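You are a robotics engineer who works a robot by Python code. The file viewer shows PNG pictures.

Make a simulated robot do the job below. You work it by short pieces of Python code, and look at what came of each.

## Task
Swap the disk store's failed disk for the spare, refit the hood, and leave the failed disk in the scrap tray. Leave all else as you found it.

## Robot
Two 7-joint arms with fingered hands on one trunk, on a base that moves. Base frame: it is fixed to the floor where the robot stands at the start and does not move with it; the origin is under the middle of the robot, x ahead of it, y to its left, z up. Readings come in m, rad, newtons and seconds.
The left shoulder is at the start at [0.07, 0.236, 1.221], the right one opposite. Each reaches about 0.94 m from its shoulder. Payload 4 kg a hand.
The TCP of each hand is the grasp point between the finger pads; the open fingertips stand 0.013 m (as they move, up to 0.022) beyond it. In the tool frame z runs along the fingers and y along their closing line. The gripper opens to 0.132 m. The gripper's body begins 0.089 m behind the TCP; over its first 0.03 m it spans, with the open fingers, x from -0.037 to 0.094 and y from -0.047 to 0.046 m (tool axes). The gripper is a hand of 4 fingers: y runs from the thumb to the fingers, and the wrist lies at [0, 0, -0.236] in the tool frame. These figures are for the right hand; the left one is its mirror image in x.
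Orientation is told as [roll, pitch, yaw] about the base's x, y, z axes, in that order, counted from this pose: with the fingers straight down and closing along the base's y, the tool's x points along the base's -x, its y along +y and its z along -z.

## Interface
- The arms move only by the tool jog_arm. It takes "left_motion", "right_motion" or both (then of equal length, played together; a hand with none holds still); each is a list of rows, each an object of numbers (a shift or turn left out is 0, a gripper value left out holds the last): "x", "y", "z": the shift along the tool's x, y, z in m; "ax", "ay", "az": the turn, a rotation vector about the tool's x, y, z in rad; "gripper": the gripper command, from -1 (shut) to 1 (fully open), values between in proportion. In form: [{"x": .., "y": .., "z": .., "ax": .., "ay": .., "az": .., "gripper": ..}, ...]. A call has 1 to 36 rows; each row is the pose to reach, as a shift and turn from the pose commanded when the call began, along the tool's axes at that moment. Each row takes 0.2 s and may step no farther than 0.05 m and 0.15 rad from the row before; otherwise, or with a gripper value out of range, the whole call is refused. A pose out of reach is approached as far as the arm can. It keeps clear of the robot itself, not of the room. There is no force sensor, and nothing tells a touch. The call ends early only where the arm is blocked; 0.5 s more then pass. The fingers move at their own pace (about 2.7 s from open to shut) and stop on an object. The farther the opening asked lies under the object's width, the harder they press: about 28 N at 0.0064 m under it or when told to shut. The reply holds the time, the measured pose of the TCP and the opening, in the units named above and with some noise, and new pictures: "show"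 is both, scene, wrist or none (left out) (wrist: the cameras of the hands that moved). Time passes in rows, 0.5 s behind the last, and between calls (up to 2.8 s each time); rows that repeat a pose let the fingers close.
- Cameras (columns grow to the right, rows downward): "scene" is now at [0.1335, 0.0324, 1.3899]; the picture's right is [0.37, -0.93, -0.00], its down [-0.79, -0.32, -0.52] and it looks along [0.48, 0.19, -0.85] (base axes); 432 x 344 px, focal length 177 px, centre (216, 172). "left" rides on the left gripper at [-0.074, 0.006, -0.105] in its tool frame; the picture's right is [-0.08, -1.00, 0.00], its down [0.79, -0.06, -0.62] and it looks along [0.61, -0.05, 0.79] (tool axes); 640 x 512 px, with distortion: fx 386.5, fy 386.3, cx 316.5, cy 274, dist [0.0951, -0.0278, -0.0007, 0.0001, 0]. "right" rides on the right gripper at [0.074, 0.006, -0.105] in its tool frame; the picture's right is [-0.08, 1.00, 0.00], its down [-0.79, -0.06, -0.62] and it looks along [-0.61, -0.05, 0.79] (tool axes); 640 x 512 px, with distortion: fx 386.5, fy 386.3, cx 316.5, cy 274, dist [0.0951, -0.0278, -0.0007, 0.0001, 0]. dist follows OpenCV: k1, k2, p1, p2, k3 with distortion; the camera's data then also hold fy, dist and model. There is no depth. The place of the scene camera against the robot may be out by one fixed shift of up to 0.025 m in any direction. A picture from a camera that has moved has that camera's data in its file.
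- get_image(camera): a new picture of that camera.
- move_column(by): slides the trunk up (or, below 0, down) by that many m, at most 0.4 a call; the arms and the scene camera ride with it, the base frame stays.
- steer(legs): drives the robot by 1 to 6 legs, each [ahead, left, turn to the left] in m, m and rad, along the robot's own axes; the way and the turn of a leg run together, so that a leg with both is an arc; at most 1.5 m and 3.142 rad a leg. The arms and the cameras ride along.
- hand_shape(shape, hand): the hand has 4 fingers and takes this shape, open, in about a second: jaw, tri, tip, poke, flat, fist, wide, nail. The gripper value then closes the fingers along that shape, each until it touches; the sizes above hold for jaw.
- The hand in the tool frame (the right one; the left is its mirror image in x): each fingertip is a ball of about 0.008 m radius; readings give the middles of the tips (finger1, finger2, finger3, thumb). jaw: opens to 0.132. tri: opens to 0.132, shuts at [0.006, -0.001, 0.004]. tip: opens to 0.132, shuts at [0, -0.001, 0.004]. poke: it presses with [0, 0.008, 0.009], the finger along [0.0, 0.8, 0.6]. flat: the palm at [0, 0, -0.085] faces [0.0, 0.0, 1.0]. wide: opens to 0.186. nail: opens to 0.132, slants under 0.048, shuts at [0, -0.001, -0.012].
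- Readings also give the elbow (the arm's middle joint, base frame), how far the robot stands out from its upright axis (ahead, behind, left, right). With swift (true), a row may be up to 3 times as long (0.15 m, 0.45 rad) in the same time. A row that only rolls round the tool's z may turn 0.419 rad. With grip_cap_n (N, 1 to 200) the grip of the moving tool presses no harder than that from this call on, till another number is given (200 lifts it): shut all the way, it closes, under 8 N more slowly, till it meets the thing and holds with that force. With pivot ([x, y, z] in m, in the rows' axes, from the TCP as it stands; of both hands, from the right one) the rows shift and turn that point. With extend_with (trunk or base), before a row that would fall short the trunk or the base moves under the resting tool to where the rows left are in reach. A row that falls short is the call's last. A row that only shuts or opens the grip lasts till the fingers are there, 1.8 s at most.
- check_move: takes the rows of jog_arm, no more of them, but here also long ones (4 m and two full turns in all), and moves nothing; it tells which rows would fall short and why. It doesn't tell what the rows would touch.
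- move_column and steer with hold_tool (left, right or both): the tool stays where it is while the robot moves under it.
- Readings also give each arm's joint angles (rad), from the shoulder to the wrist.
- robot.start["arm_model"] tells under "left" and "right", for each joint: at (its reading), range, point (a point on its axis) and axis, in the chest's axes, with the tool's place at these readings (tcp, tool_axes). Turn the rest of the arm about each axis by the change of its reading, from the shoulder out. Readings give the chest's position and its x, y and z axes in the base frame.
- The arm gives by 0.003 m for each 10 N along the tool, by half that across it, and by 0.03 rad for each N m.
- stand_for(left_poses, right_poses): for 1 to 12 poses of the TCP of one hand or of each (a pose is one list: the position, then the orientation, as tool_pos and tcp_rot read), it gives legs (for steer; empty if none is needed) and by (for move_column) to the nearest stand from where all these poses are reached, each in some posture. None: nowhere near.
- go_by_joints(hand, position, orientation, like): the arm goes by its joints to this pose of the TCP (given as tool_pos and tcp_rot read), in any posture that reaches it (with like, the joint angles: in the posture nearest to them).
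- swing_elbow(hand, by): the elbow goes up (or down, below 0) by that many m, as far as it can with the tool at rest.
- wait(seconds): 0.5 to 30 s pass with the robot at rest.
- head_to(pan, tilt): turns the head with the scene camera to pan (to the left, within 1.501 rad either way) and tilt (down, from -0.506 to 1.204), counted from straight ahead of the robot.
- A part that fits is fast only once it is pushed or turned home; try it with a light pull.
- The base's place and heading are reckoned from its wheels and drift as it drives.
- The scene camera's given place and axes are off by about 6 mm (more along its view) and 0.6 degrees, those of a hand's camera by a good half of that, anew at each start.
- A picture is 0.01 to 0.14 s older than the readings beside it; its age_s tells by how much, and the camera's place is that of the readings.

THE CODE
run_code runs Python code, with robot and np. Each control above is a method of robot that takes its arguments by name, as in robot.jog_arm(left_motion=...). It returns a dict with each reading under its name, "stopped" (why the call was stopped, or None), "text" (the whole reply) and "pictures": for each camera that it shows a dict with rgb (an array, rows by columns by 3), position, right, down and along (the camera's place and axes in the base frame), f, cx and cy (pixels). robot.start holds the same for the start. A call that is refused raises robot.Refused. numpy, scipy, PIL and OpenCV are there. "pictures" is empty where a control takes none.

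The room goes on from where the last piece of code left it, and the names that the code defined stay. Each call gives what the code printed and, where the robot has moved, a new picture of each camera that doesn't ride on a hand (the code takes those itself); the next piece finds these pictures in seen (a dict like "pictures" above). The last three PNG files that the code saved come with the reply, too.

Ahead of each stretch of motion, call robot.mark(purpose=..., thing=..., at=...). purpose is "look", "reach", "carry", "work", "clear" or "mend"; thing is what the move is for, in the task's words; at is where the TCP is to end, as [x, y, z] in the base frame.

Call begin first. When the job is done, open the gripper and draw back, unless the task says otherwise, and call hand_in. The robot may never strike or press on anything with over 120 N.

Request:
begin()

```text
The code runs in /workdir/runs/start0.
clock: 0.0
left_tool_pos: [0.5366, 0.404, 1.1454]
left_tcp_rot: [-0.002, 0.002, 0.001]
left_finger_gap: 0.1316
left_shape: jaw
left_fingertips: [[-0.0229, 0.0743, 0.005], [-0.0001, 0.0743, 0.0048], [0.0227, 0.0742, 0.0048], [-0.0001, -0.076, 0.0044]]
left_joint angles: [-0.466, 2.553, 0.384, 1.539, -1.25, 0.846, -2.59]
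left_elbow: [0.2311, 0.4185, 1.4721]
right_tool_pos: [0.5493, -0.1059, 1.1036]
right_tcp_rot: [-0.001, -0.001, -0.001]
right_finger_gap: 0.1321
right_shape: jaw
right_fingertips: [[0.0228, 0.0738, 0.0044], [0.0006, 0.0735, 0.0051], [-0.023, 0.0741, 0.0049], [0.0001, -0.0756, 0.0039]]
right_joint angles: [2.211, 0.335, -1.936, 1.548, -1.461, 0.599, 1.136]
right_elbow: [0.3485, -0.323, 1.413]
trunk travel left (down, up): [-0.7, 0.24]
robot x, y, heading: [-0.0033, -0.0002, -0.003]
stands out: [0.637, 0.288, 0.499, 0.398]
chest position: [0.0039, 0.0007, 1.2203]
chest axes: [[1.0, 0.0, -0.0036], [0.0, 1.0, -0.0009], [0.0036, 0.0009, 1.0]]
head pan, tilt: [0.379, 1.021]
at 0 s; pictures: scene
```

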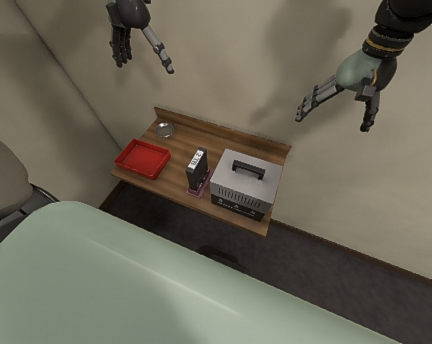

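```python
from PIL import Image
import cv2, json
print(robot.start.keys())
def save(p, name, scale=1):
    im = Image.fromarray(p['rgb'])
    if scale!=1: im = im.resize((int(im.width*scale), int(im.height*scale)), Image.LANCZOS)
    im.save(name)
P={}
for c in ['scene','left','right']:
    r = robot.get_image(camera=c)
    p = r['pictures'][c]
    P[c]=p
    print(c, {k:v for k,v in p.items() if k!='rgb'})
    save(p, f'{c}0.png', 3 if c=='scene' else 1.5)
print(r['text'])
print(robot.start['arm_model'])
```

```text
dict_keys(['stopped', 'text', 'clock', 'left_tool_pos', 'left_tcp_rot', 'left_finger_gap', 'left_shape', 'left_fingertips', 'left_joint angles', 'left_elbow', 'right_tool_pos', 'right_tcp_rot', 'right_finger_gap', 'right_shape', 'right_fingertips', 'right_joint angles', 'right_elbow', 'trunk travel left (down, up)', 'robot x, y, heading', 'stands out', 'chest position', 'chest axes', 'head pan, tilt', 'pictures', 'arm_model'])
scene {'position': array([0.1335, 0.0324, 1.3899]), 'right': array([ 3.695e-01, -9.292e-01, -5.000e-04]), 'down': array([-0.7945, -0.3156, -0.5188]), 'along': array([ 0.482 ,  0.1921, -0.8549]), 'f': 177.1, 'cx': 216.0, 'cy': 172.0, 'age_s': 0.039}
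left {'position': array([0.6108, 0.4092, 1.2502]), 'right': array([ 0.0769, -0.997 ,  0.001 ]), 'down': array([-0.7845, -0.0598,  0.6172]), 'along': array([-0.6153, -0.0482, -0.7867]), 'f': 386.5, 'cx': 316.5, 'cy': 274.0, 'fy': 386.3, 'dist': array([ 0.0951, -0.0278, -0.0007,  0.0001,  0.    ]), 'model': 'radial', 'age_s': 0.042}
right {'position': array([ 0.475 , -0.0993,  1.2068]), 'right': array([ 0.0774,  0.997 , -0.002 ]), 'down': array([ 0.7861, -0.0599,  0.6152]), 'along': array([ 0.6133, -0.0492, -0.7883]), 'f': 386.5, 'cx': 316.5, 'cy': 274.0, 'fy': 386.3, 'dist': array([ 0.0951, -0.0278, -0.0007,  0.0001,  0.    ]), 'model': 'radial', 'age_s': 0.023}
taken
{'left': {'at': [-0.46513, 2.55359, 0.38432, 1.5399, -1.24896, 0.84718, -2.59059], 'range': [[-1.15192, 2.96706], [-0.40143, 2.56563], [-2.56563, 2.56563], [0.03491, 2.51327], [-1.46608, 1.46608], [-2.00713, 2.00713], [-3.00197, 3.00197]], 'point': [[0.0655, 0.1611, 0.0007], [0.0655, 0.2344, 0.0007], [0.1042, 0.2921, 0.0784], [0.2232, 0.417, 0.2526], [0.4955, 0.3522, 0.2191], [0.5267, 0.4024, 0.1674], [0.527, 0.4024, 0.1124]], 'axis': [[0.0, -1.0, -0.0009], [0.8954, 0.0004, -0.4453], [-0.3706, -0.554, -0.7455], [0.1067, 0.7719, -0.6267], [-0.3419, -0.5633, -0.7522], [-0.852, 0.5236, -0.0049], [-0.0064, -0.001, 1.0]], 'slides': [False, False, False, False, False, False, False], 'tcp': [0.5282, 0.4026, -0.069], 'tool_axes': [[-1.0, 0.0001, -0.0064], [0.0001, 1.0, 0.001], [0.0064, 0.001, -1.0]]}, 'right': {'at': [2.21081, 0.33475, -1.93487, 1.54811, -1.46084, 0.59952, 1.13551], 'range': [[-1.15192, 2.96706], [-0.40143, 2.56563], [-2.56563, 2.56563], [0.03491, 2.51327], [-1.46608, 1.46608], [-2.00713, 2.00713], [-3.00197, 3.00197]], 'point': [[0.0655, -0.1634, 0.0004], [0.0655, -0.2366, 0.0003], [0.1443, -0.2709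, 0.0593], [0.3424, -0.3232, 0.194], [0.4992, -0.089, 0.1875], [0.5398, -0.1076, 0.123], [0.5401, -0.1076, 0.068]], 'axis': [[0.0, -1.0, -0.0009], [0.6002, 0.0007, -0.7999], [0.7555, -0.329, 0.5666], [-0.4673, 0.3355, 0.8179], [0.7448, -0.349, 0.5687], [0.4221, 0.9065, 0.0034], [0.0064, 0.0008, -1.0]], 'slides': [False, False, False, False, False, False, False], 'tcp': [0.5413, -0.1075, -0.1134], 'tool_axes': [[-1.0, 0.0005, -0.0064], [0.0005, 1.0, 0.0008], [0.0064, 0.0008, -1.0]]}}
at 0 s; pictures: scene0.png, left0.png, right0.png
```

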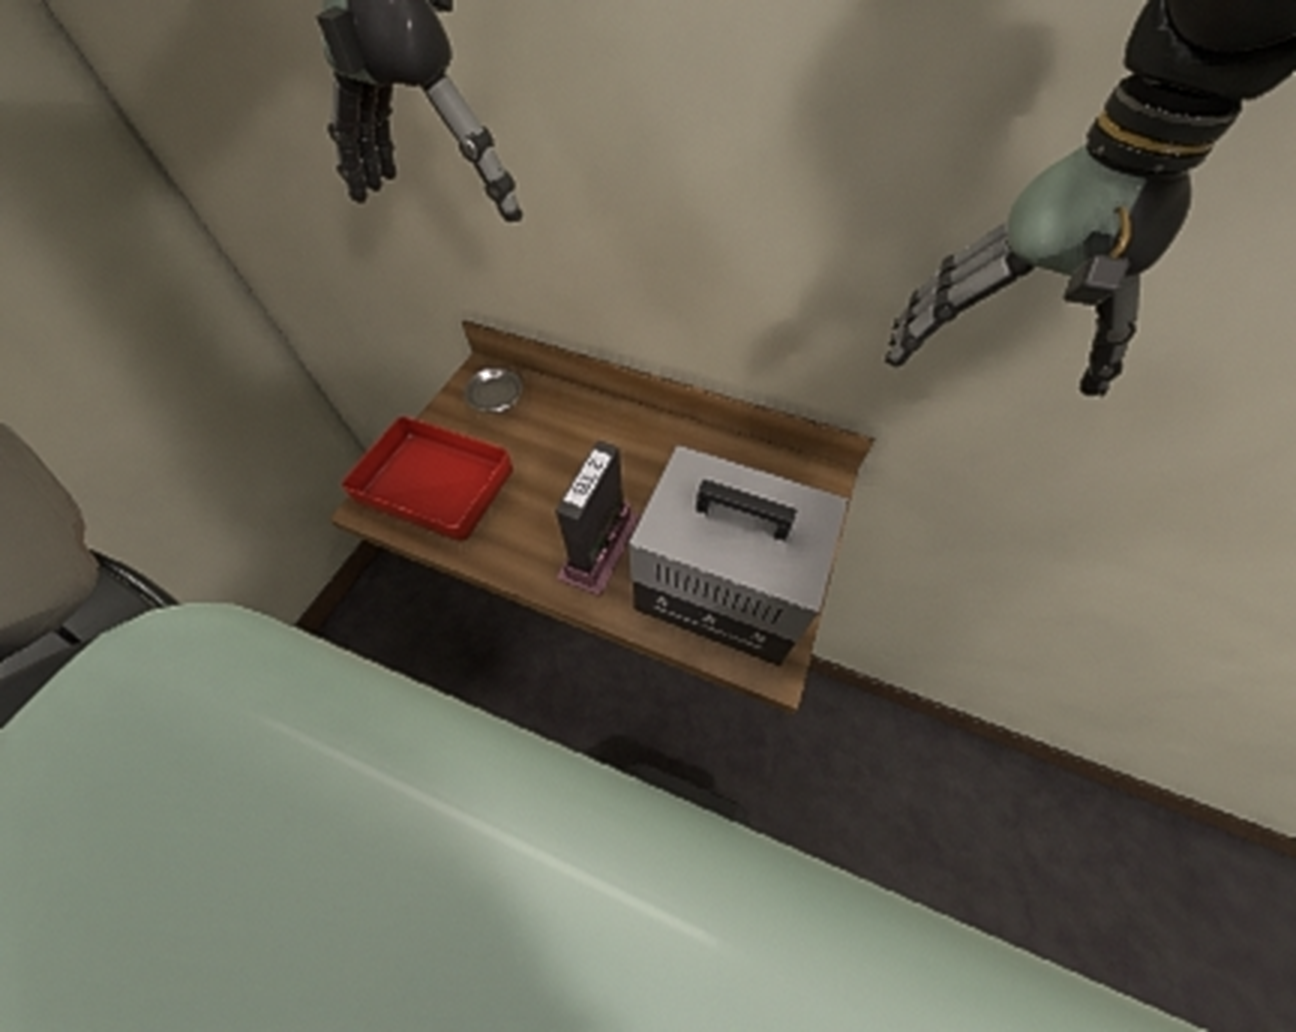

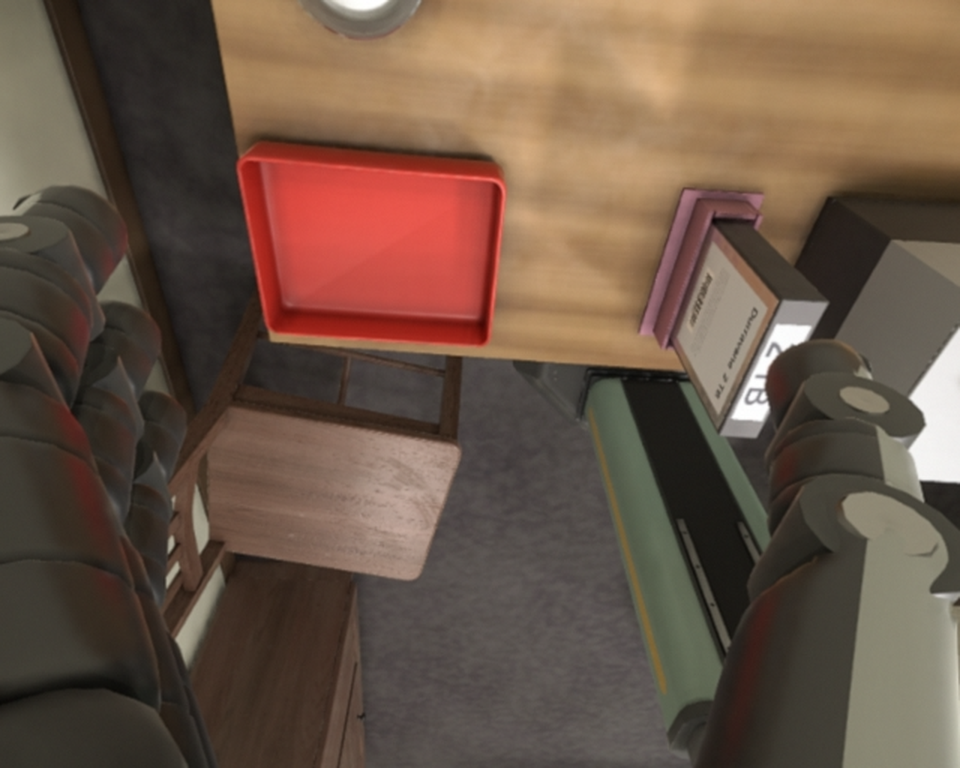

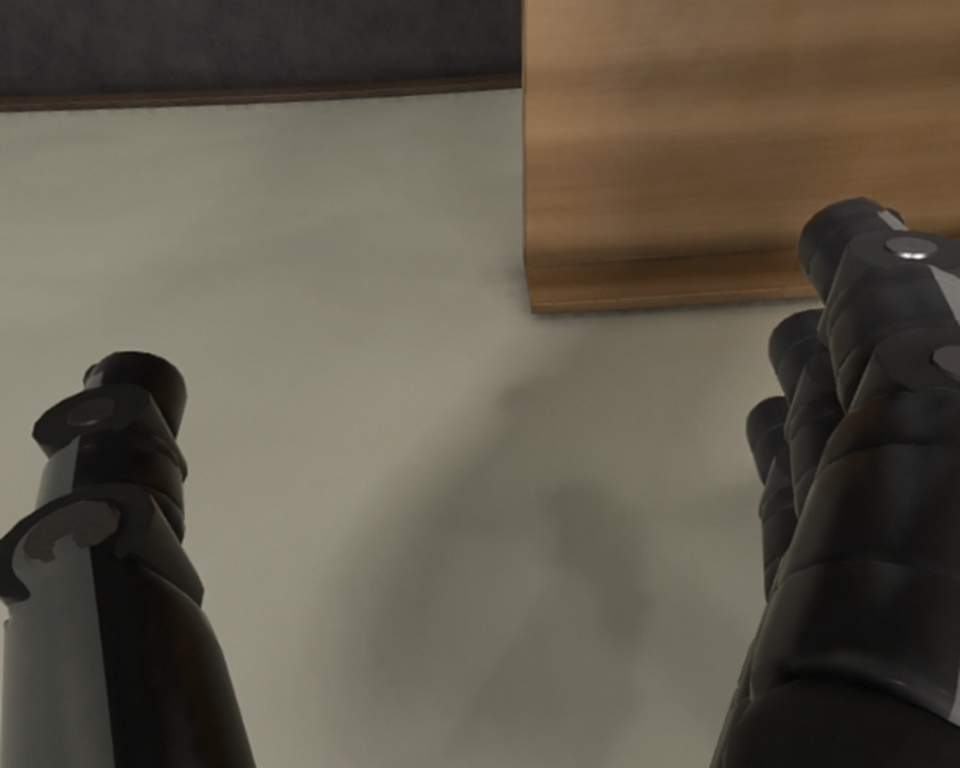

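```python
from scipy.spatial.transform import Rotation as Rot
def ray(p,u,v):
    if 'dist' in p:
        K=np.array([[p['f'],0,p['cx']],[0,p['fy'],p['cy']],[0,0,1]])
        x,y=cv2.undistortPoints(np.array([[[u,v]]],float),K,np.array(p['dist'],float))[0,0]
    else:
        x=(u-p['cx'])/p['f']; y=(v-p['cy'])/p['f']
    d=np.array(p['along'])+x*np.array(p['right'])+y*np.array(p['down'])
    return np.array(p['position']), d/np.linalg.norm(d)
def proj(p,X):
    X=np.atleast_2d(np.array(X,float))-np.array(p['position'])
    c=np.stack([X@p['right'],X@p['down'],X@p['along']],1)
    x=c[:,0]/c[:,2]; y=c[:,1]/c[:,2]
    if 'dist' in p:
        k1,k2,p1,p2,k3=p['dist']; r2=x*x+y*y; k=1+k1*r2+k2*r2**2+k3*r2**3
        x,y=x*k+2*p1*x*y+p2*(r2+2*x*x), y*k+p1*(r2+2*y*y)+2*p2*x*y
    return np.stack([p['cx']+p['f']*x,p['cy']+p.get('fy',p['f'])*y],1)
def onz(p,u,v,z):
    o,d=ray(p,u,v); return o+d*(z-o[2])/d[2]
def tri(obs):
    A=np.zeros((3,3));b=np.zeros(3);rs=[]
    for p,u,v in obs:
        o,d=ray(p,u,v); M=np.eye(3)-np.outer(d,d); A+=M;b+=M@o; rs.append((o,M))
    X=np.linalg.solve(A,b)
    return X, [float(np.round(np.linalg.norm(M@(X-o)),4)) for o,M in rs]
def crop(p,name,u0,v0,u1,v1,s,step=10,gain=1.0,gamma=1.0):
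    from PIL import ImageDraw
    a=p['rgb'][v0:v1,u0:u1].astype(float)/255
    a=np.clip(a*gain,0,1)**gamma
    im=Image.fromarray((a*255).astype(np.uint8)).resize(((u1-u0)*s,(v1-v0)*s),Image.BICUBIC)
    d=ImageDraw.Draw(im)
    for u in range((u0//step+1)*step,u1,step):
        x=(u-u0+.5)*s; d.line([(x,0),(x,7)],fill='yellow'); d.text((x-8,8),str(u),fill='yellow')
    for v in range((v0//step+1)*step,v1,step):
        y=(v-v0+.5)*s; d.line([(0,y),(7,y)],fill='yellow'); d.text((9,y-5),str(v),fill='yellow')
    im.save(name)
np.set_printoptions(precision=4,suppress=True)
# average several scene pictures
def avg(cam,n=6):
    ps=[robot.get_image(camera=cam)['pictures'][cam] for _ in range(n)]
    p=dict(ps[-1]); p['rgb']=np.mean([q['rgb'] for q in ps],0).round().astype(np.uint8)
    for k in ['position','right','down','along']: p[k]=np.mean([q[k] for q in ps],0)
    return p
S0=avg('scene'); L0=avg('left'); R0=avg('right',3)
crop(S0,'a.png',100,95,300,245,7,gamma=0.8)
crop(S0,'b.png',175,140,295,240,11,gamma=0.7)
crop(L0,'c.png',400,100,640,340,5,20,gamma=0.8)
```

```text
at 0 s; pictures: a.png, b.png, c.png
```

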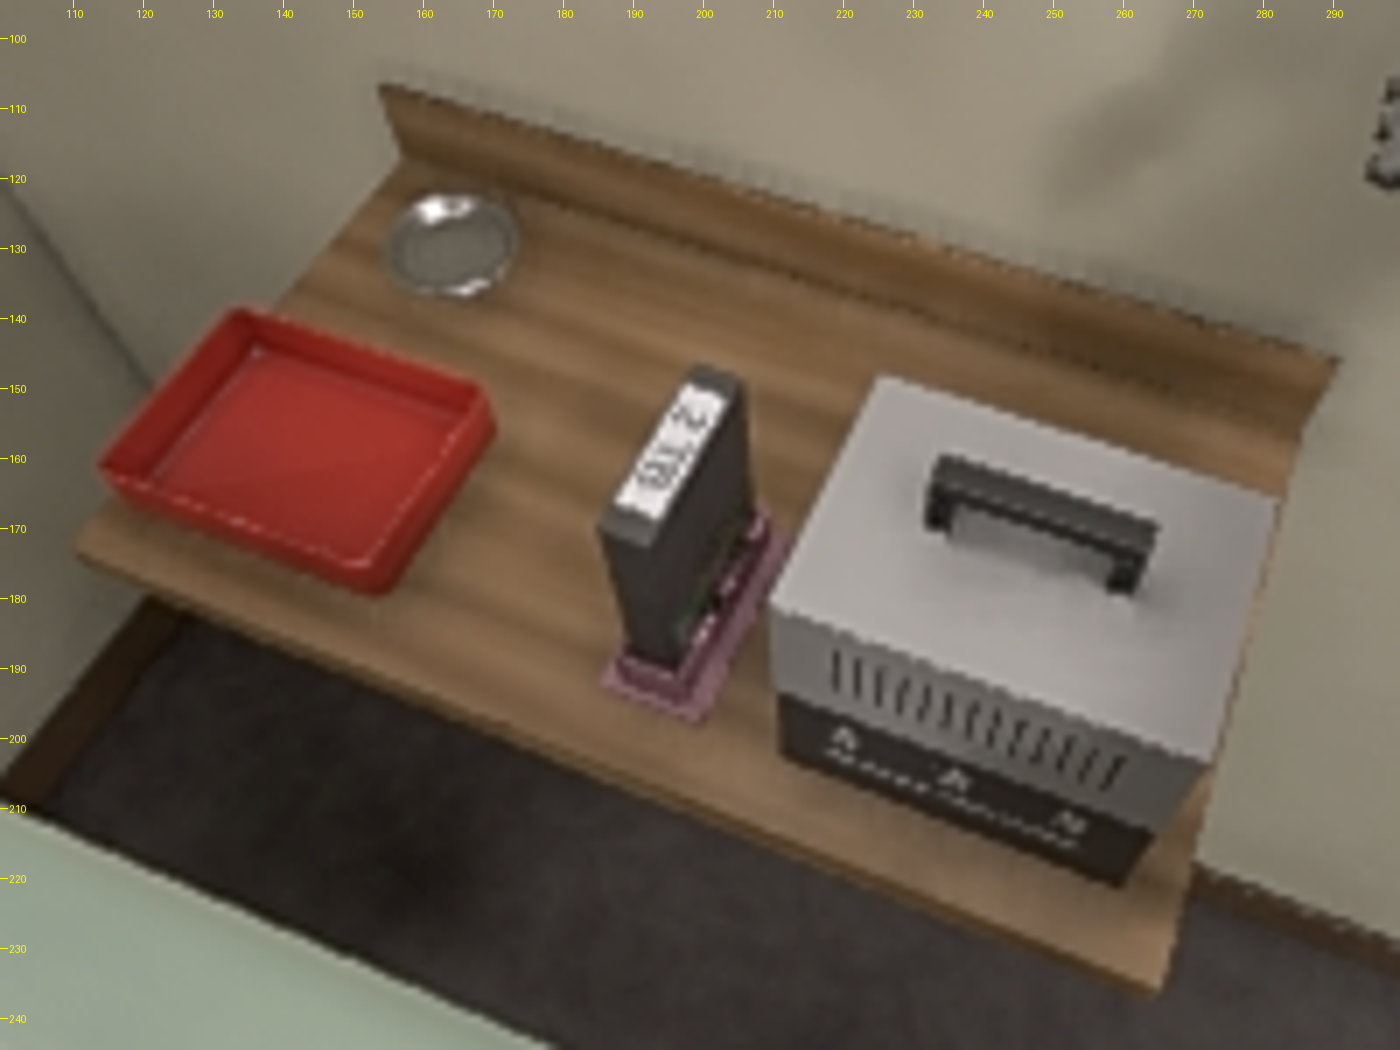

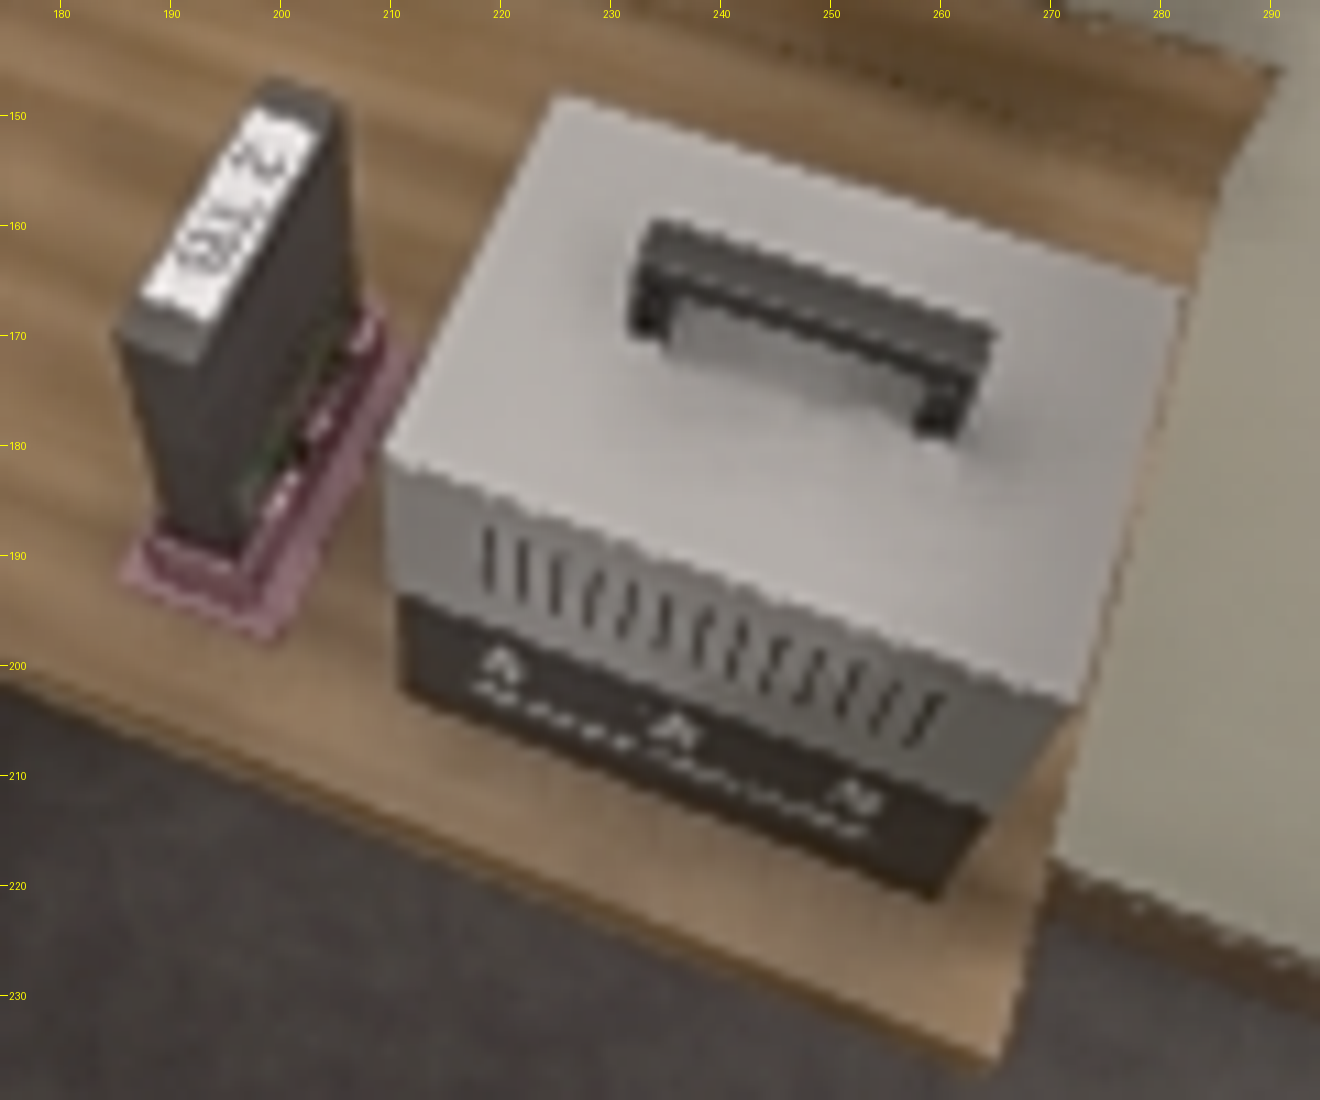

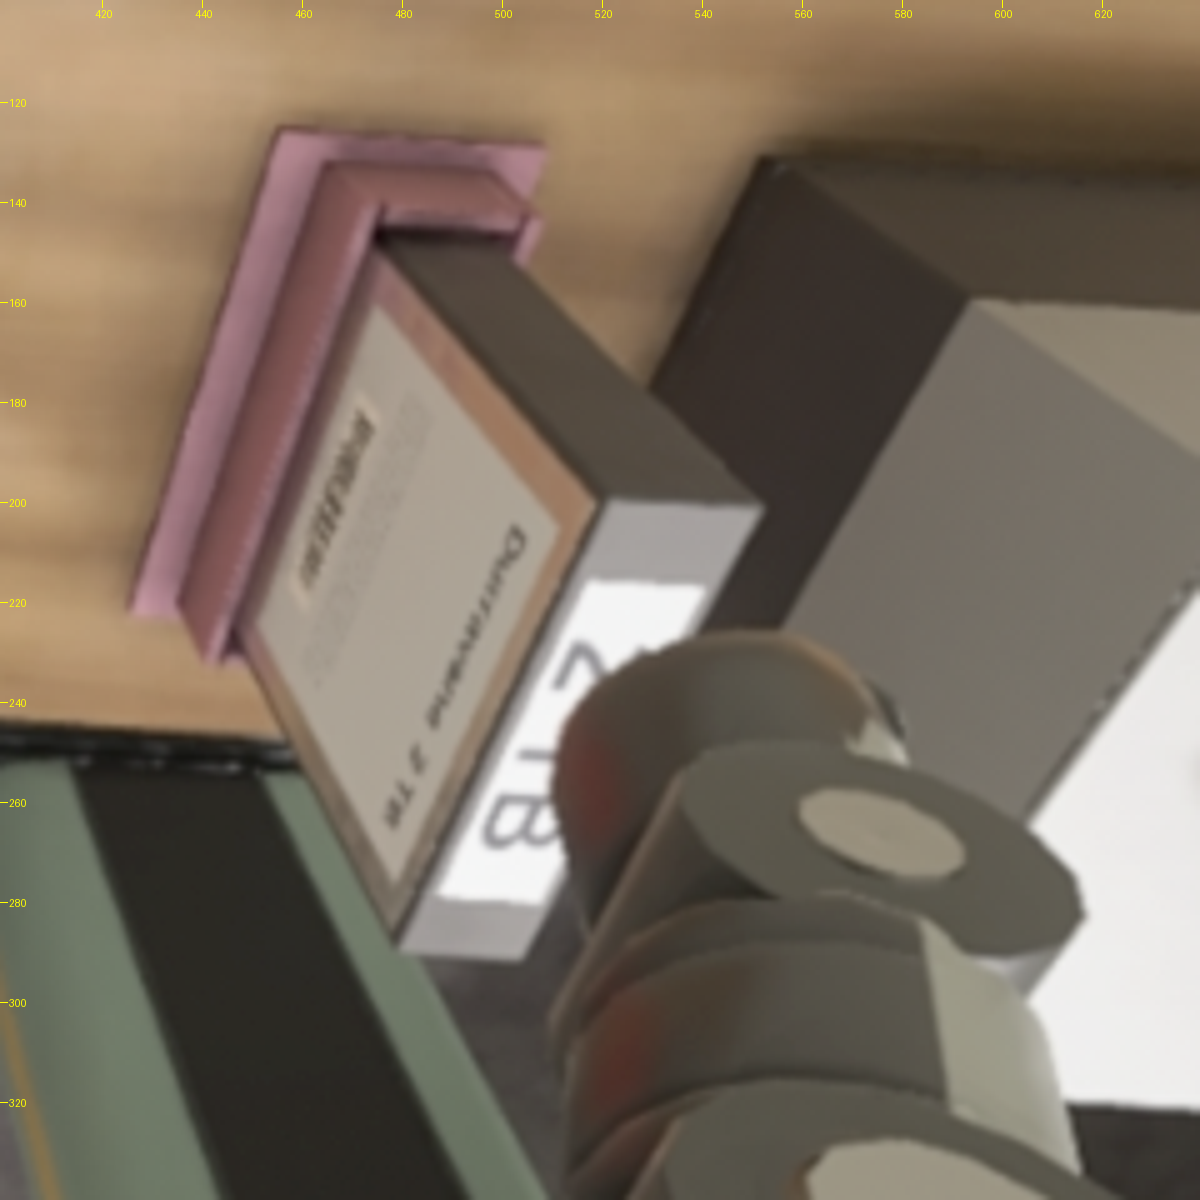

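```python
# pixel convention check is rough; use pixel centres
pts={
'disk top far-left':[(S0,198,146.3),(L0,520.5,199.3)],
'disk top far-right':[(S0,205.7,149),(L0,552.5,201)],
'disk top near-left':[(S0,185,169.7),(L0,479,289.5)],
'disk top near-right':[(S0,192.5,172.5),(L0,504,291.5)],
'stand near-left':[(S0,185,192.3),(L0,425,222)],
'table near-left':[(S0,110,172),(L0,181,227)],
'table far right top':[(S0,291,146),(R0,355,208.5)],
'table far right':[(S0,285,157),(R0,350,174)],
}
for k,o in pts.items(): print(k,tri(o))
crop(L0,'a.png',140,0,400,260,4,20)
crop(R0,'b.png',320,130,440,230,8,10,gamma=.7)
```

```text
disk top far-left (array([0.4606, 0.2224, 0.9383]), [0.0038, 0.0038])
disk top far-right (array([0.4603, 0.1947, 0.9377]), [0.0039, 0.0039])
disk top near-left (array([0.3606, 0.2217, 0.9407]), [0.0009, 0.0009])
disk top near-right (array([0.36  , 0.1963, 0.9411]), [0.0012, 0.0012])
stand near-left (array([0.3493, 0.2411, 0.7875]), [0.0014, 0.0014])
table near-left (array([0.3174, 0.5696, 0.7832]), [0.005, 0.005])
table far right top (array([ 0.6789, -0.0767,  0.83  ]), [0.0032, 0.0032])
table far right (array([ 0.6692, -0.0766,  0.7645]), [0.0018, 0.0018])
at 0 s; pictures: a.png, b.png
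```

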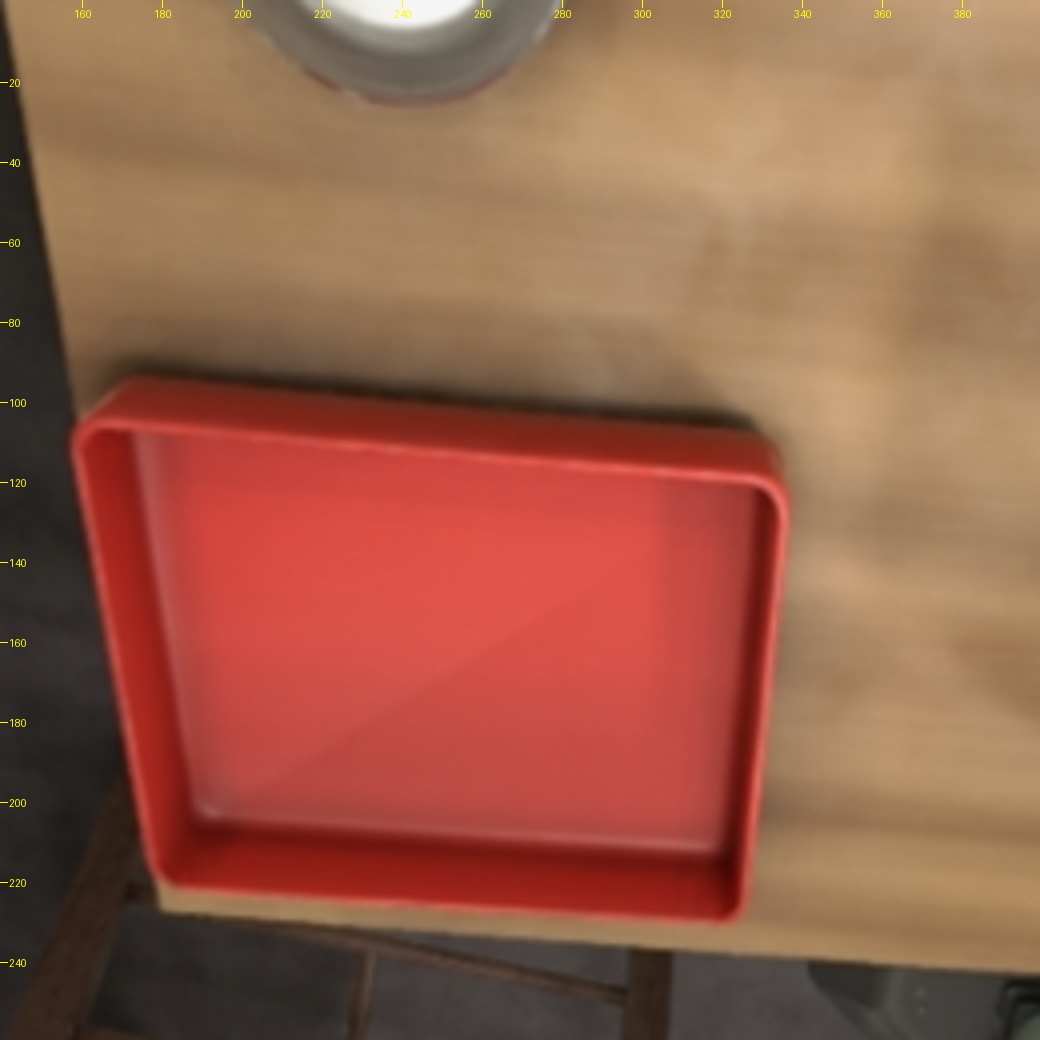

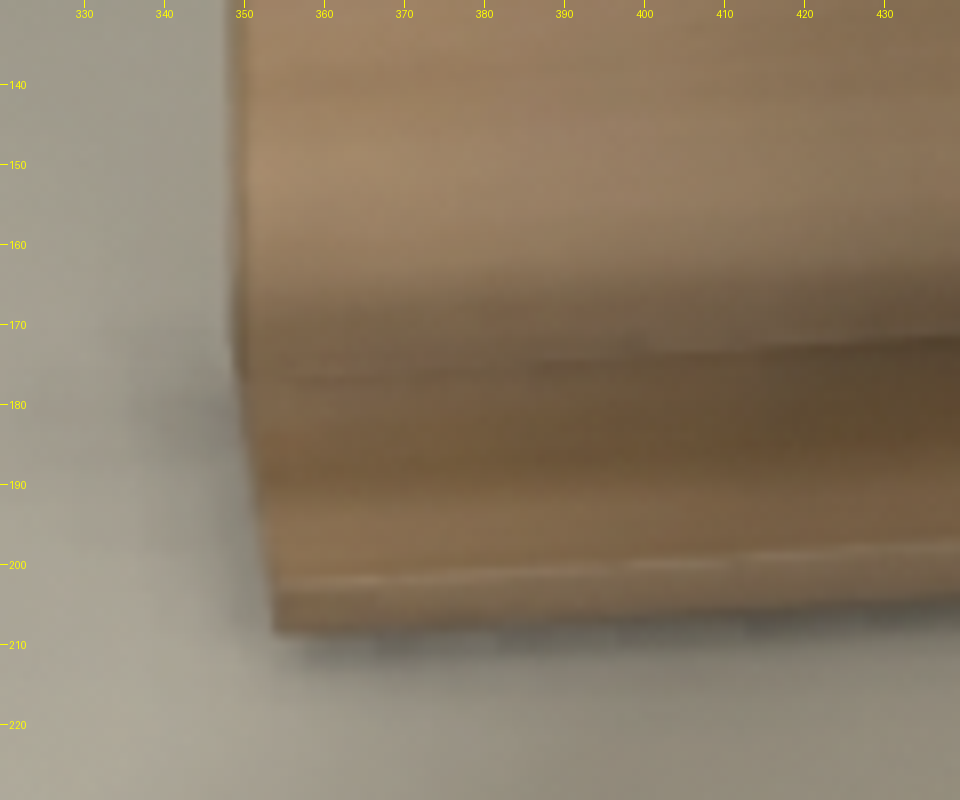

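```python
R_BASE=np.diag([-1.,1,-1])
def rmat(rpy): return Rot.from_euler('xyz',rpy).as_matrix()@R_BASE
def rpy(R): return Rot.from_matrix(R@R_BASE.T).as_euler('xyz')
st=robot.start
from PIL import ImageDraw
def overlay(p,name,u0,v0,u1,v1,s,pts=(),lines=(),gamma=0.8,step=10,gain=1.0):
    crop(p,name,u0,v0,u1,v1,s,step,gamma=gamma,gain=gain)
    im=Image.open(name); d=ImageDraw.Draw(im)
    f=lambda X:((proj(p,X)[0]-[u0,v0]+.5)*s)
    for X in pts:
        x,y=f(X); d.ellipse([x-3,y-3,x+3,y+3],outline='cyan')
    for a,b in lines:
        q=[tuple(f(np.array(a)*(1-t)+np.array(b)*t)) for t in np.linspace(0,1,8)]
        d.line(q,fill='lime')
    im.save(name)
tips=[]
for h in ['left','right']:
    R=rmat(st[h+'_tcp_rot']); tips+= [np.array(st[h+'_tool_pos'])+R@np.array(t) for t in st[h+'_fingertips']]
overlay(S0,'a.png',90,30,190,90,10,tips)
overlay(S0,'b.png',280,80,390,145,10,tips)
z=0.783
for k,(u,v) in {'tbl NL':(110,172),'tbl NR':(265.3,235.5),'tbl FR':(285,157),'tbl FL':(157,117),'store NL':(211,202.5),'store NR':(259.7,221.3),'dish':(164,130)}.items(): print(k,onz(S0,u,v,z))
print('store FL',onz(L0,551,130,z))
for zz in [0.92,0.93,0.94,0.95,0.96]:
    print(zz,[onz(S0,u,v,zz) for u,v in [(209.3,180.5),(272.3,203.8),(282.5,166),(225,148)]])
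for k,(u,v) in {'tray FL':(158,105),'tray FR':(337,119),'tray NR':(325,231),'tray NL':(178,221)}.items(): print(k,onz(L0,u,v,z+0.035))
```

```text
tbl NL [0.3187 0.5638 0.783 ]
tbl NR [ 0.3084 -0.0724  0.783 ]
tbl FR [ 0.6522 -0.0747  0.783 ]
tbl FL [0.6634 0.5571 0.783 ]
store NL [0.3487 0.1378 0.783 ]
store NR [ 0.3473 -0.0435  0.783 ]
dish [0.5996 0.4801 0.783 ]
store FL [0.4767 0.1268 0.783 ]
0.92 [array([0.3631, 0.1457, 0.92  ]), array([ 0.3599, -0.0469,  0.92  ]), array([ 0.4969, -0.0496,  0.92  ]), array([0.4979, 0.1448, 0.92  ])]
0.93 [array([0.3582, 0.1433, 0.93  ]), array([ 0.3551, -0.0452,  0.93  ]), array([ 0.4891, -0.0478,  0.93  ]), array([0.4901, 0.1424, 0.93  ])]
0.94 [array([0.3533, 0.1409, 0.94  ]), array([ 0.3502, -0.0435,  0.94  ]), array([ 0.4814, -0.0461,  0.94  ]), array([0.4824, 0.14  , 0.94  ])]
0.95 [array([0.3484, 0.1385, 0.95  ]), array([ 0.3454, -0.0418,  0.95  ]), array([ 0.4737, -0.0443,  0.95  ]), array([0.4746, 0.1376, 0.95  ])]
0.96 [array([0.3436, 0.136 , 0.96  ]), array([ 0.3406, -0.0401,  0.96  ]), array([ 0.4659, -0.0426,  0.96  ]), array([0.4669, 0.1352, 0.96  ])]
tray FL [0.482  0.5634 0.818 ]
tray FR [0.4845 0.3771 0.818 ]
tray NR [0.3448 0.3771 0.818 ]
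tray NL [0.3445 0.5644 0.818 ]
at 0 s; pictures: a.png, b.png
```

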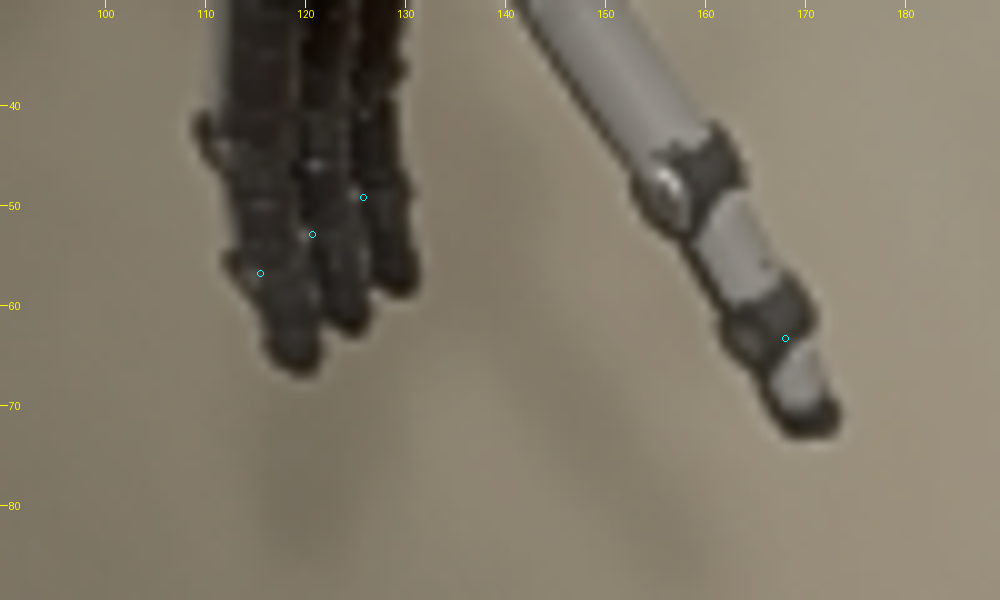

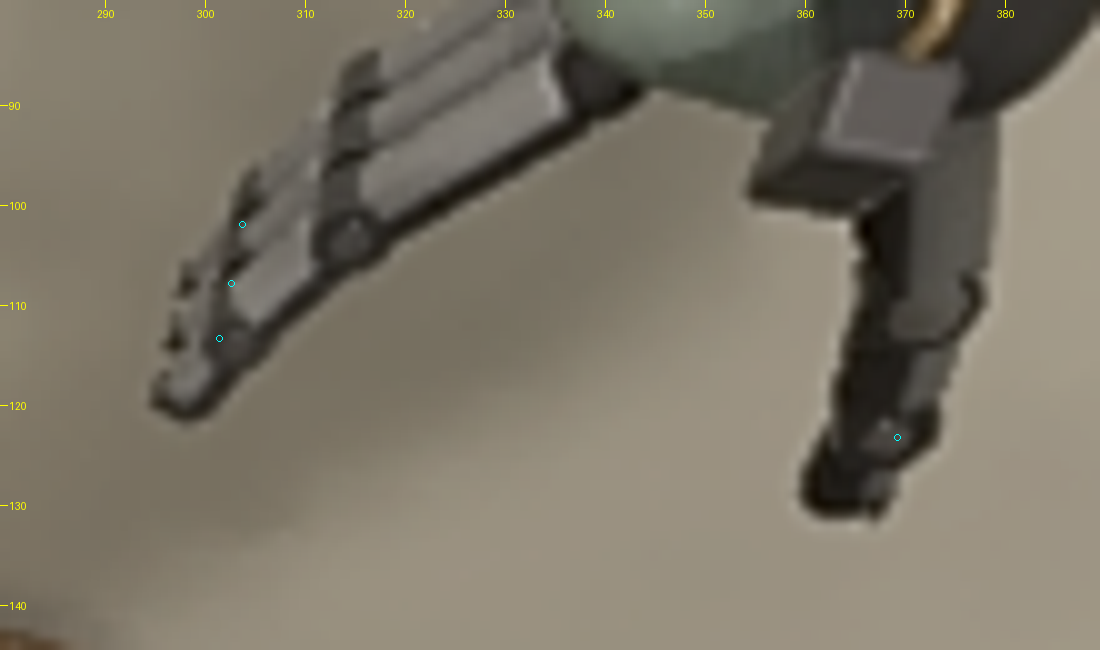

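```python
from scipy.optimize import least_squares
def adj(p,dp,dr):
    q=dict(p); Rr=Rot.from_rotvec(dr).as_matrix()
    q['position']=np.array(p['position'])+dp
    for k in ['right','down','along']: q[k]=Rr@np.array(p[k])
    return q
known=[(tips[0],(128.7,56)),(tips[1],(123.7,60)),(tips[2],(118.5,64)),(tips[3],(169.7,70)),(tips[4],(298,118.5)),(tips[7],(364,128))]
shared=[(v) for v in pts.values()]
def res(x):
    S=adj(S0,x[:3],x[3:6]); r=[]
    for X,uv in known: r+=list((proj(S,X)[0]-uv)/0.7)
    for o in shared:
        X,_=tri([(S,o[0][1],o[0][2]),o[1]])
        r+=list((proj(S,X)[0]-o[0][1:])/0.7)+list((proj(o[1][0],X)[0]-o[1][1:])/2.5)
    r+=list(x[:3]/0.02)+list(x[3:6]/0.008)
    return r
sol=least_squares(res,np.zeros(6)); print(sol.x,np.round(sol.fun,1))
SC=sol.x
S=adj(S0,SC[:3],SC[3:])
for k,o in pts.items(): print(k,tri([(S,o[0][1],o[0][2]),o[1]]))
overlay(L0,'a.png',0,0,640,512,2,tips[:4],step=50)
overlay(R0,'b.png',0,0,640,512,2,tips[4:],step=50)
```

```text
[-0.0014 -0.0043  0.0143  0.0051 -0.006   0.0028] [-0.5  0.3 -0.3 -0.2 -0.1 -0.4 -0.8  0.1  0.   0.1 -0.4  0.5  0.8 -0.3
 -0.9  0.4  0.6 -0.3 -0.8  0.3  0.2 -0.  -0.1  0.1  0.1 -0.  -0.1  0.
  0.4 -0.1 -0.3  0.2 -0.2 -0.   0.1 -0.1  0.   0.   0.   0.   0.2  0.3
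  0.3  0.2 -0.1 -0.2  0.7  0.6 -0.8  0.3]
disk top far-left (array([0.466 , 0.2262, 0.9472]), [0.0019, 0.0019])
disk top far-right (array([0.4656, 0.1985, 0.946 ]), [0.0015, 0.0015])
disk top near-left (array([0.3662, 0.2252, 0.9472]), [0.0003, 0.0003])
disk top near-right (array([0.3656, 0.1997, 0.9471]), [0.0002, 0.0002])
stand near-left (array([0.3539, 0.2438, 0.7955]), [0.0012, 0.0012])
table near-left (array([0.3214, 0.5697, 0.7945]), [0.0006, 0.0006])
table far right top (array([ 0.6636, -0.0761,  0.8622]), [0.0001, 0.0001])
table far right (array([ 0.6566, -0.0759,  0.7969]), [0.0011, 0.0011])
at 0 s; pictures: a.png, b.png
```

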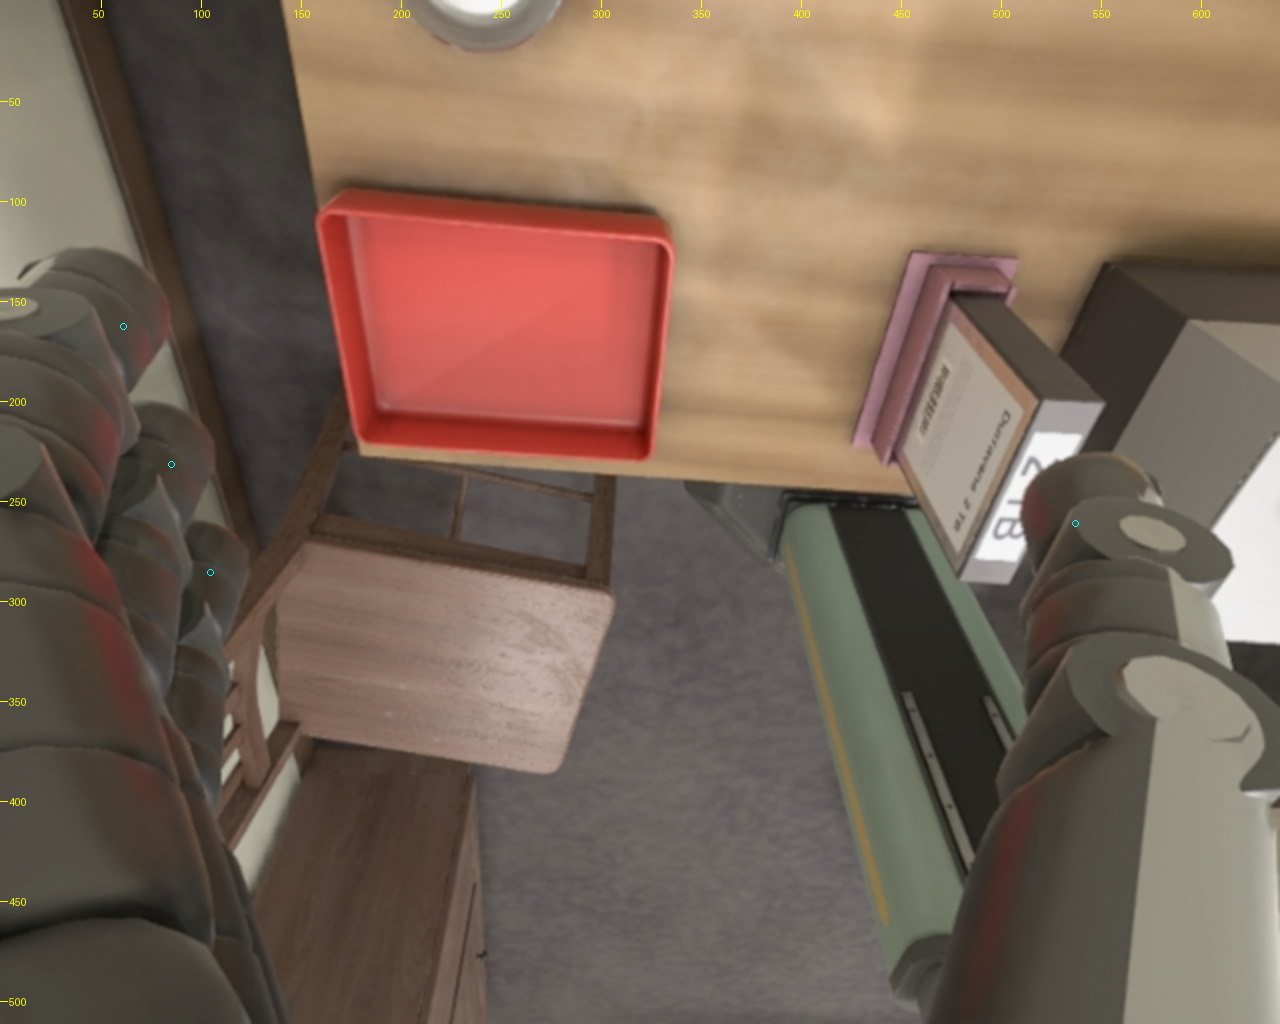

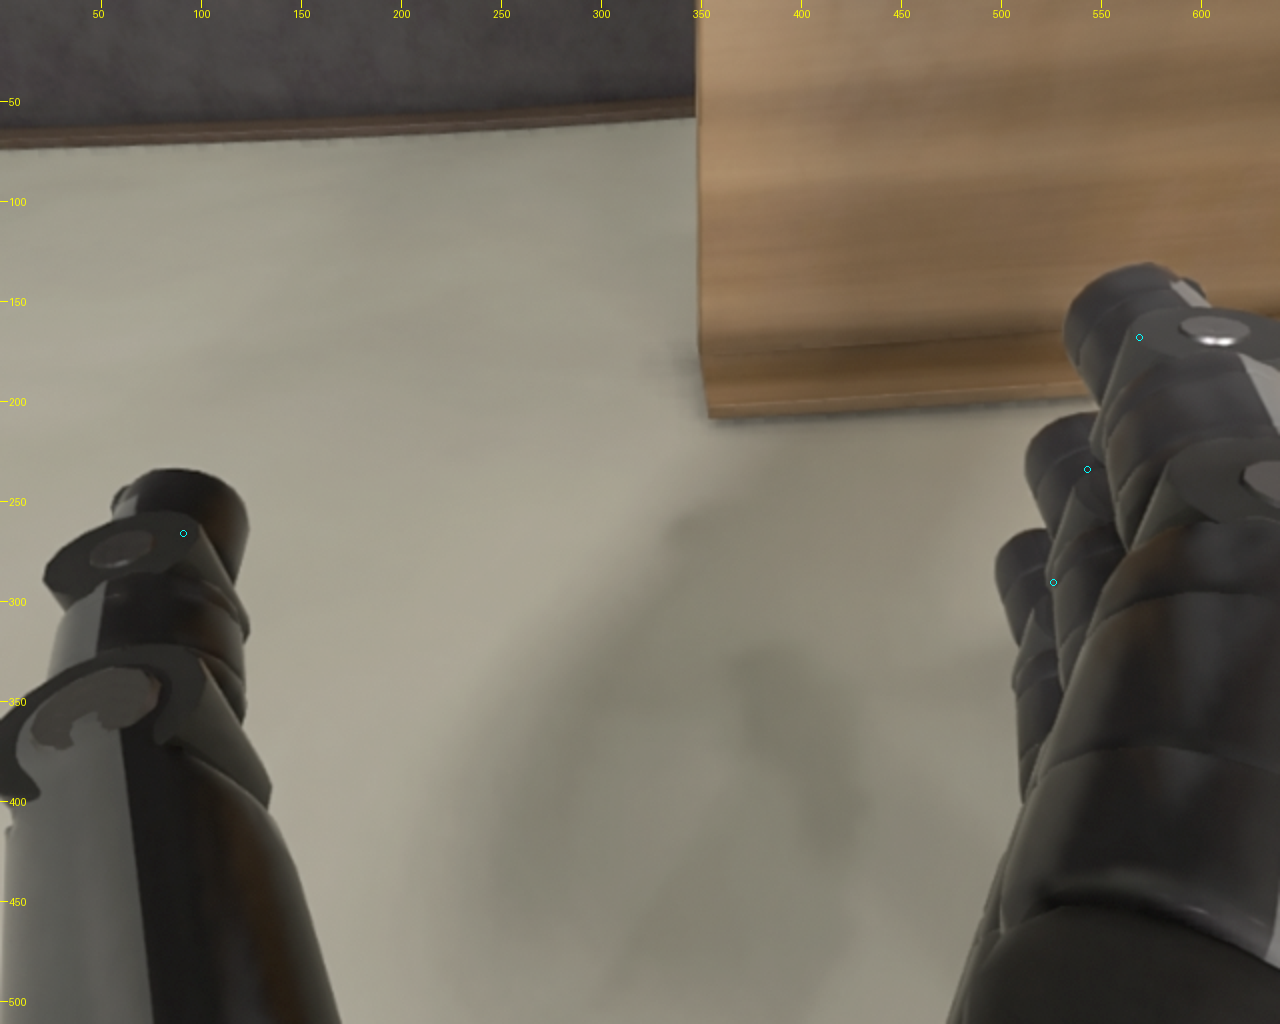

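```python
z=0.795
for k,(u,v) in {'tbl NL':(110,172),'tbl NR':(265.3,235.5),'tbl FR':(285,157),'tbl FL':(157,117),'store NL':(211,202.5),'store NR':(259.7,221.3),'dish':(164,130),'stand NL':(185,192.3),'stand NR':(199.5,197.7)}.items(): print(k,onz(S,u,v,z))
print('store FL',onz(L0,551,130,z))
for zz in [0.95,0.955,0.96,0.965]:
    print(zz,[onz(S,u,v,zz) for u,v in [(209.3,180.5),(272.3,203.8),(282.5,166),(225,148)]])
for zz in [0.985,0.99,0.995,1.0]:
    print('handle top',zz,[onz(S,u,v,zz) for u,v in [(232,163.7),(263.7,174),(265.3,169.3),(233.7,159.3)]])
print('handle feet',[onz(S,u,v,0.958) for u,v in [(231.5,170),(261.5,179.8)]])
for k,(u,v) in {'tray FL':(158,105),'tray FR':(337,119),'tray NR':(325,231),'tray NL':(178,221)}.items(): print(k,onz(L0,u,v,z+0.035))
def onx(p,u,v,x):
    o,d=ray(p,u,v); return o+d*(x-o[0])/d[0]
def ony(p,u,v,y):
    o,d=ray(p,u,v); return o+d*(y-o[1])/d[1]
print('hood lower edge',onx(S,210.5,193.3,0.353),onx(S,264.5,213.7,0.351), ony(L0,594,159,0.138))
print(help(robot))
```

```text
tbl NL [0.3214 0.5685 0.795 ]
tbl NR [ 0.3118 -0.0735  0.795 ]
tbl FR [ 0.6589 -0.0753  0.795 ]
tbl FL [0.6714 0.5646 0.795 ]
store NL [0.3521 0.138  0.795 ]
store NR [ 0.3509 -0.0445  0.795 ]
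dish [0.6063 0.4857 0.795 ]
stand NL [0.3534 0.2449 0.795 ]
stand NR [0.3537 0.1849 0.795 ]
store FL [0.4801 0.1341 0.795 ]
0.95 [array([0.3574, 0.141 , 0.95  ]), array([ 0.3543, -0.0457,  0.95  ]), array([ 0.4876, -0.0481,  0.95  ]), array([0.4888, 0.1407, 0.95  ])]
0.955 [array([0.3549, 0.1398, 0.955 ]), array([ 0.3519, -0.0449,  0.955 ]), array([ 0.4837, -0.0473,  0.955 ]), array([0.4849, 0.1395, 0.955 ])]
0.96 [array([0.3524, 0.1385, 0.96  ]), array([ 0.3494, -0.0441,  0.96  ]), array([ 0.4798, -0.0464,  0.96  ]), array([0.481 , 0.1382, 0.96  ])]
0.965 [array([0.35  , 0.1373, 0.965 ]), array([ 0.347 , -0.0433,  0.965 ]), array([ 0.4759, -0.0456,  0.965 ]), array([0.4771, 0.137 , 0.965 ])]
handle top 0.985 [array([0.4147, 0.0934, 0.985 ]), array([0.4145, 0.0009, 0.985 ]), array([0.4313, 0.0004, 0.985 ]), array([0.4312, 0.0939, 0.985 ])]
handle top 0.99 [array([0.4113, 0.0926, 0.99  ]), array([0.4112, 0.0012, 0.99  ]), array([0.4277, 0.0007, 0.99  ]), array([0.4276, 0.0931, 0.99  ])]
handle top 0.995 [array([0.4079, 0.0918, 0.995 ]), array([0.4078, 0.0015, 0.995 ]), array([0.4241, 0.0011, 0.995 ]), array([0.424 , 0.0923, 0.995 ])]
handle top 1.0 [array([0.4046, 0.091 , 1.    ]), array([0.4044, 0.0018, 1.    ]), array([0.4206, 0.0014, 1.    ]), array([0.4205, 0.0915, 1.    ])]
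handle feet [array([0.4108, 0.0915, 0.958 ]), array([0.4113, 0.0003, 0.958 ])]
tray FL [0.4855 0.5591 0.83  ]
tray FR [0.488  0.3779 0.83  ]
tray NR [0.3522 0.378  0.83  ]
tray NL [0.3519 0.56   0.83  ]
hood lower edge [0.353  0.1378 0.8728] [ 0.351  -0.0429  0.8735] [0.4824 0.138  0.8861]
Help on Robot in module __main__ object:

class Robot(builtins.object)
 |  Methods defined here:
 |
 |  __getattr__(self, name)
 |
 |  __init__(self)
 |      Initialize self.  See help(type(self)) for accurate signature.
 |
 |  ----------------------------------------------------------------------
 |  Data descriptors defined here:
 |
 |  __dict__
 |      dictionary for instance variables
 |
 |  __weakref__
 |      list of weak references to the object
 |
 |  ----------------------------------------------------------------------
 |  Data and other attributes defined here:
 |
 |  Refused = <class '__main__.Refused'>

None
at 0 s; pictures: none, as the robot has not moved
```

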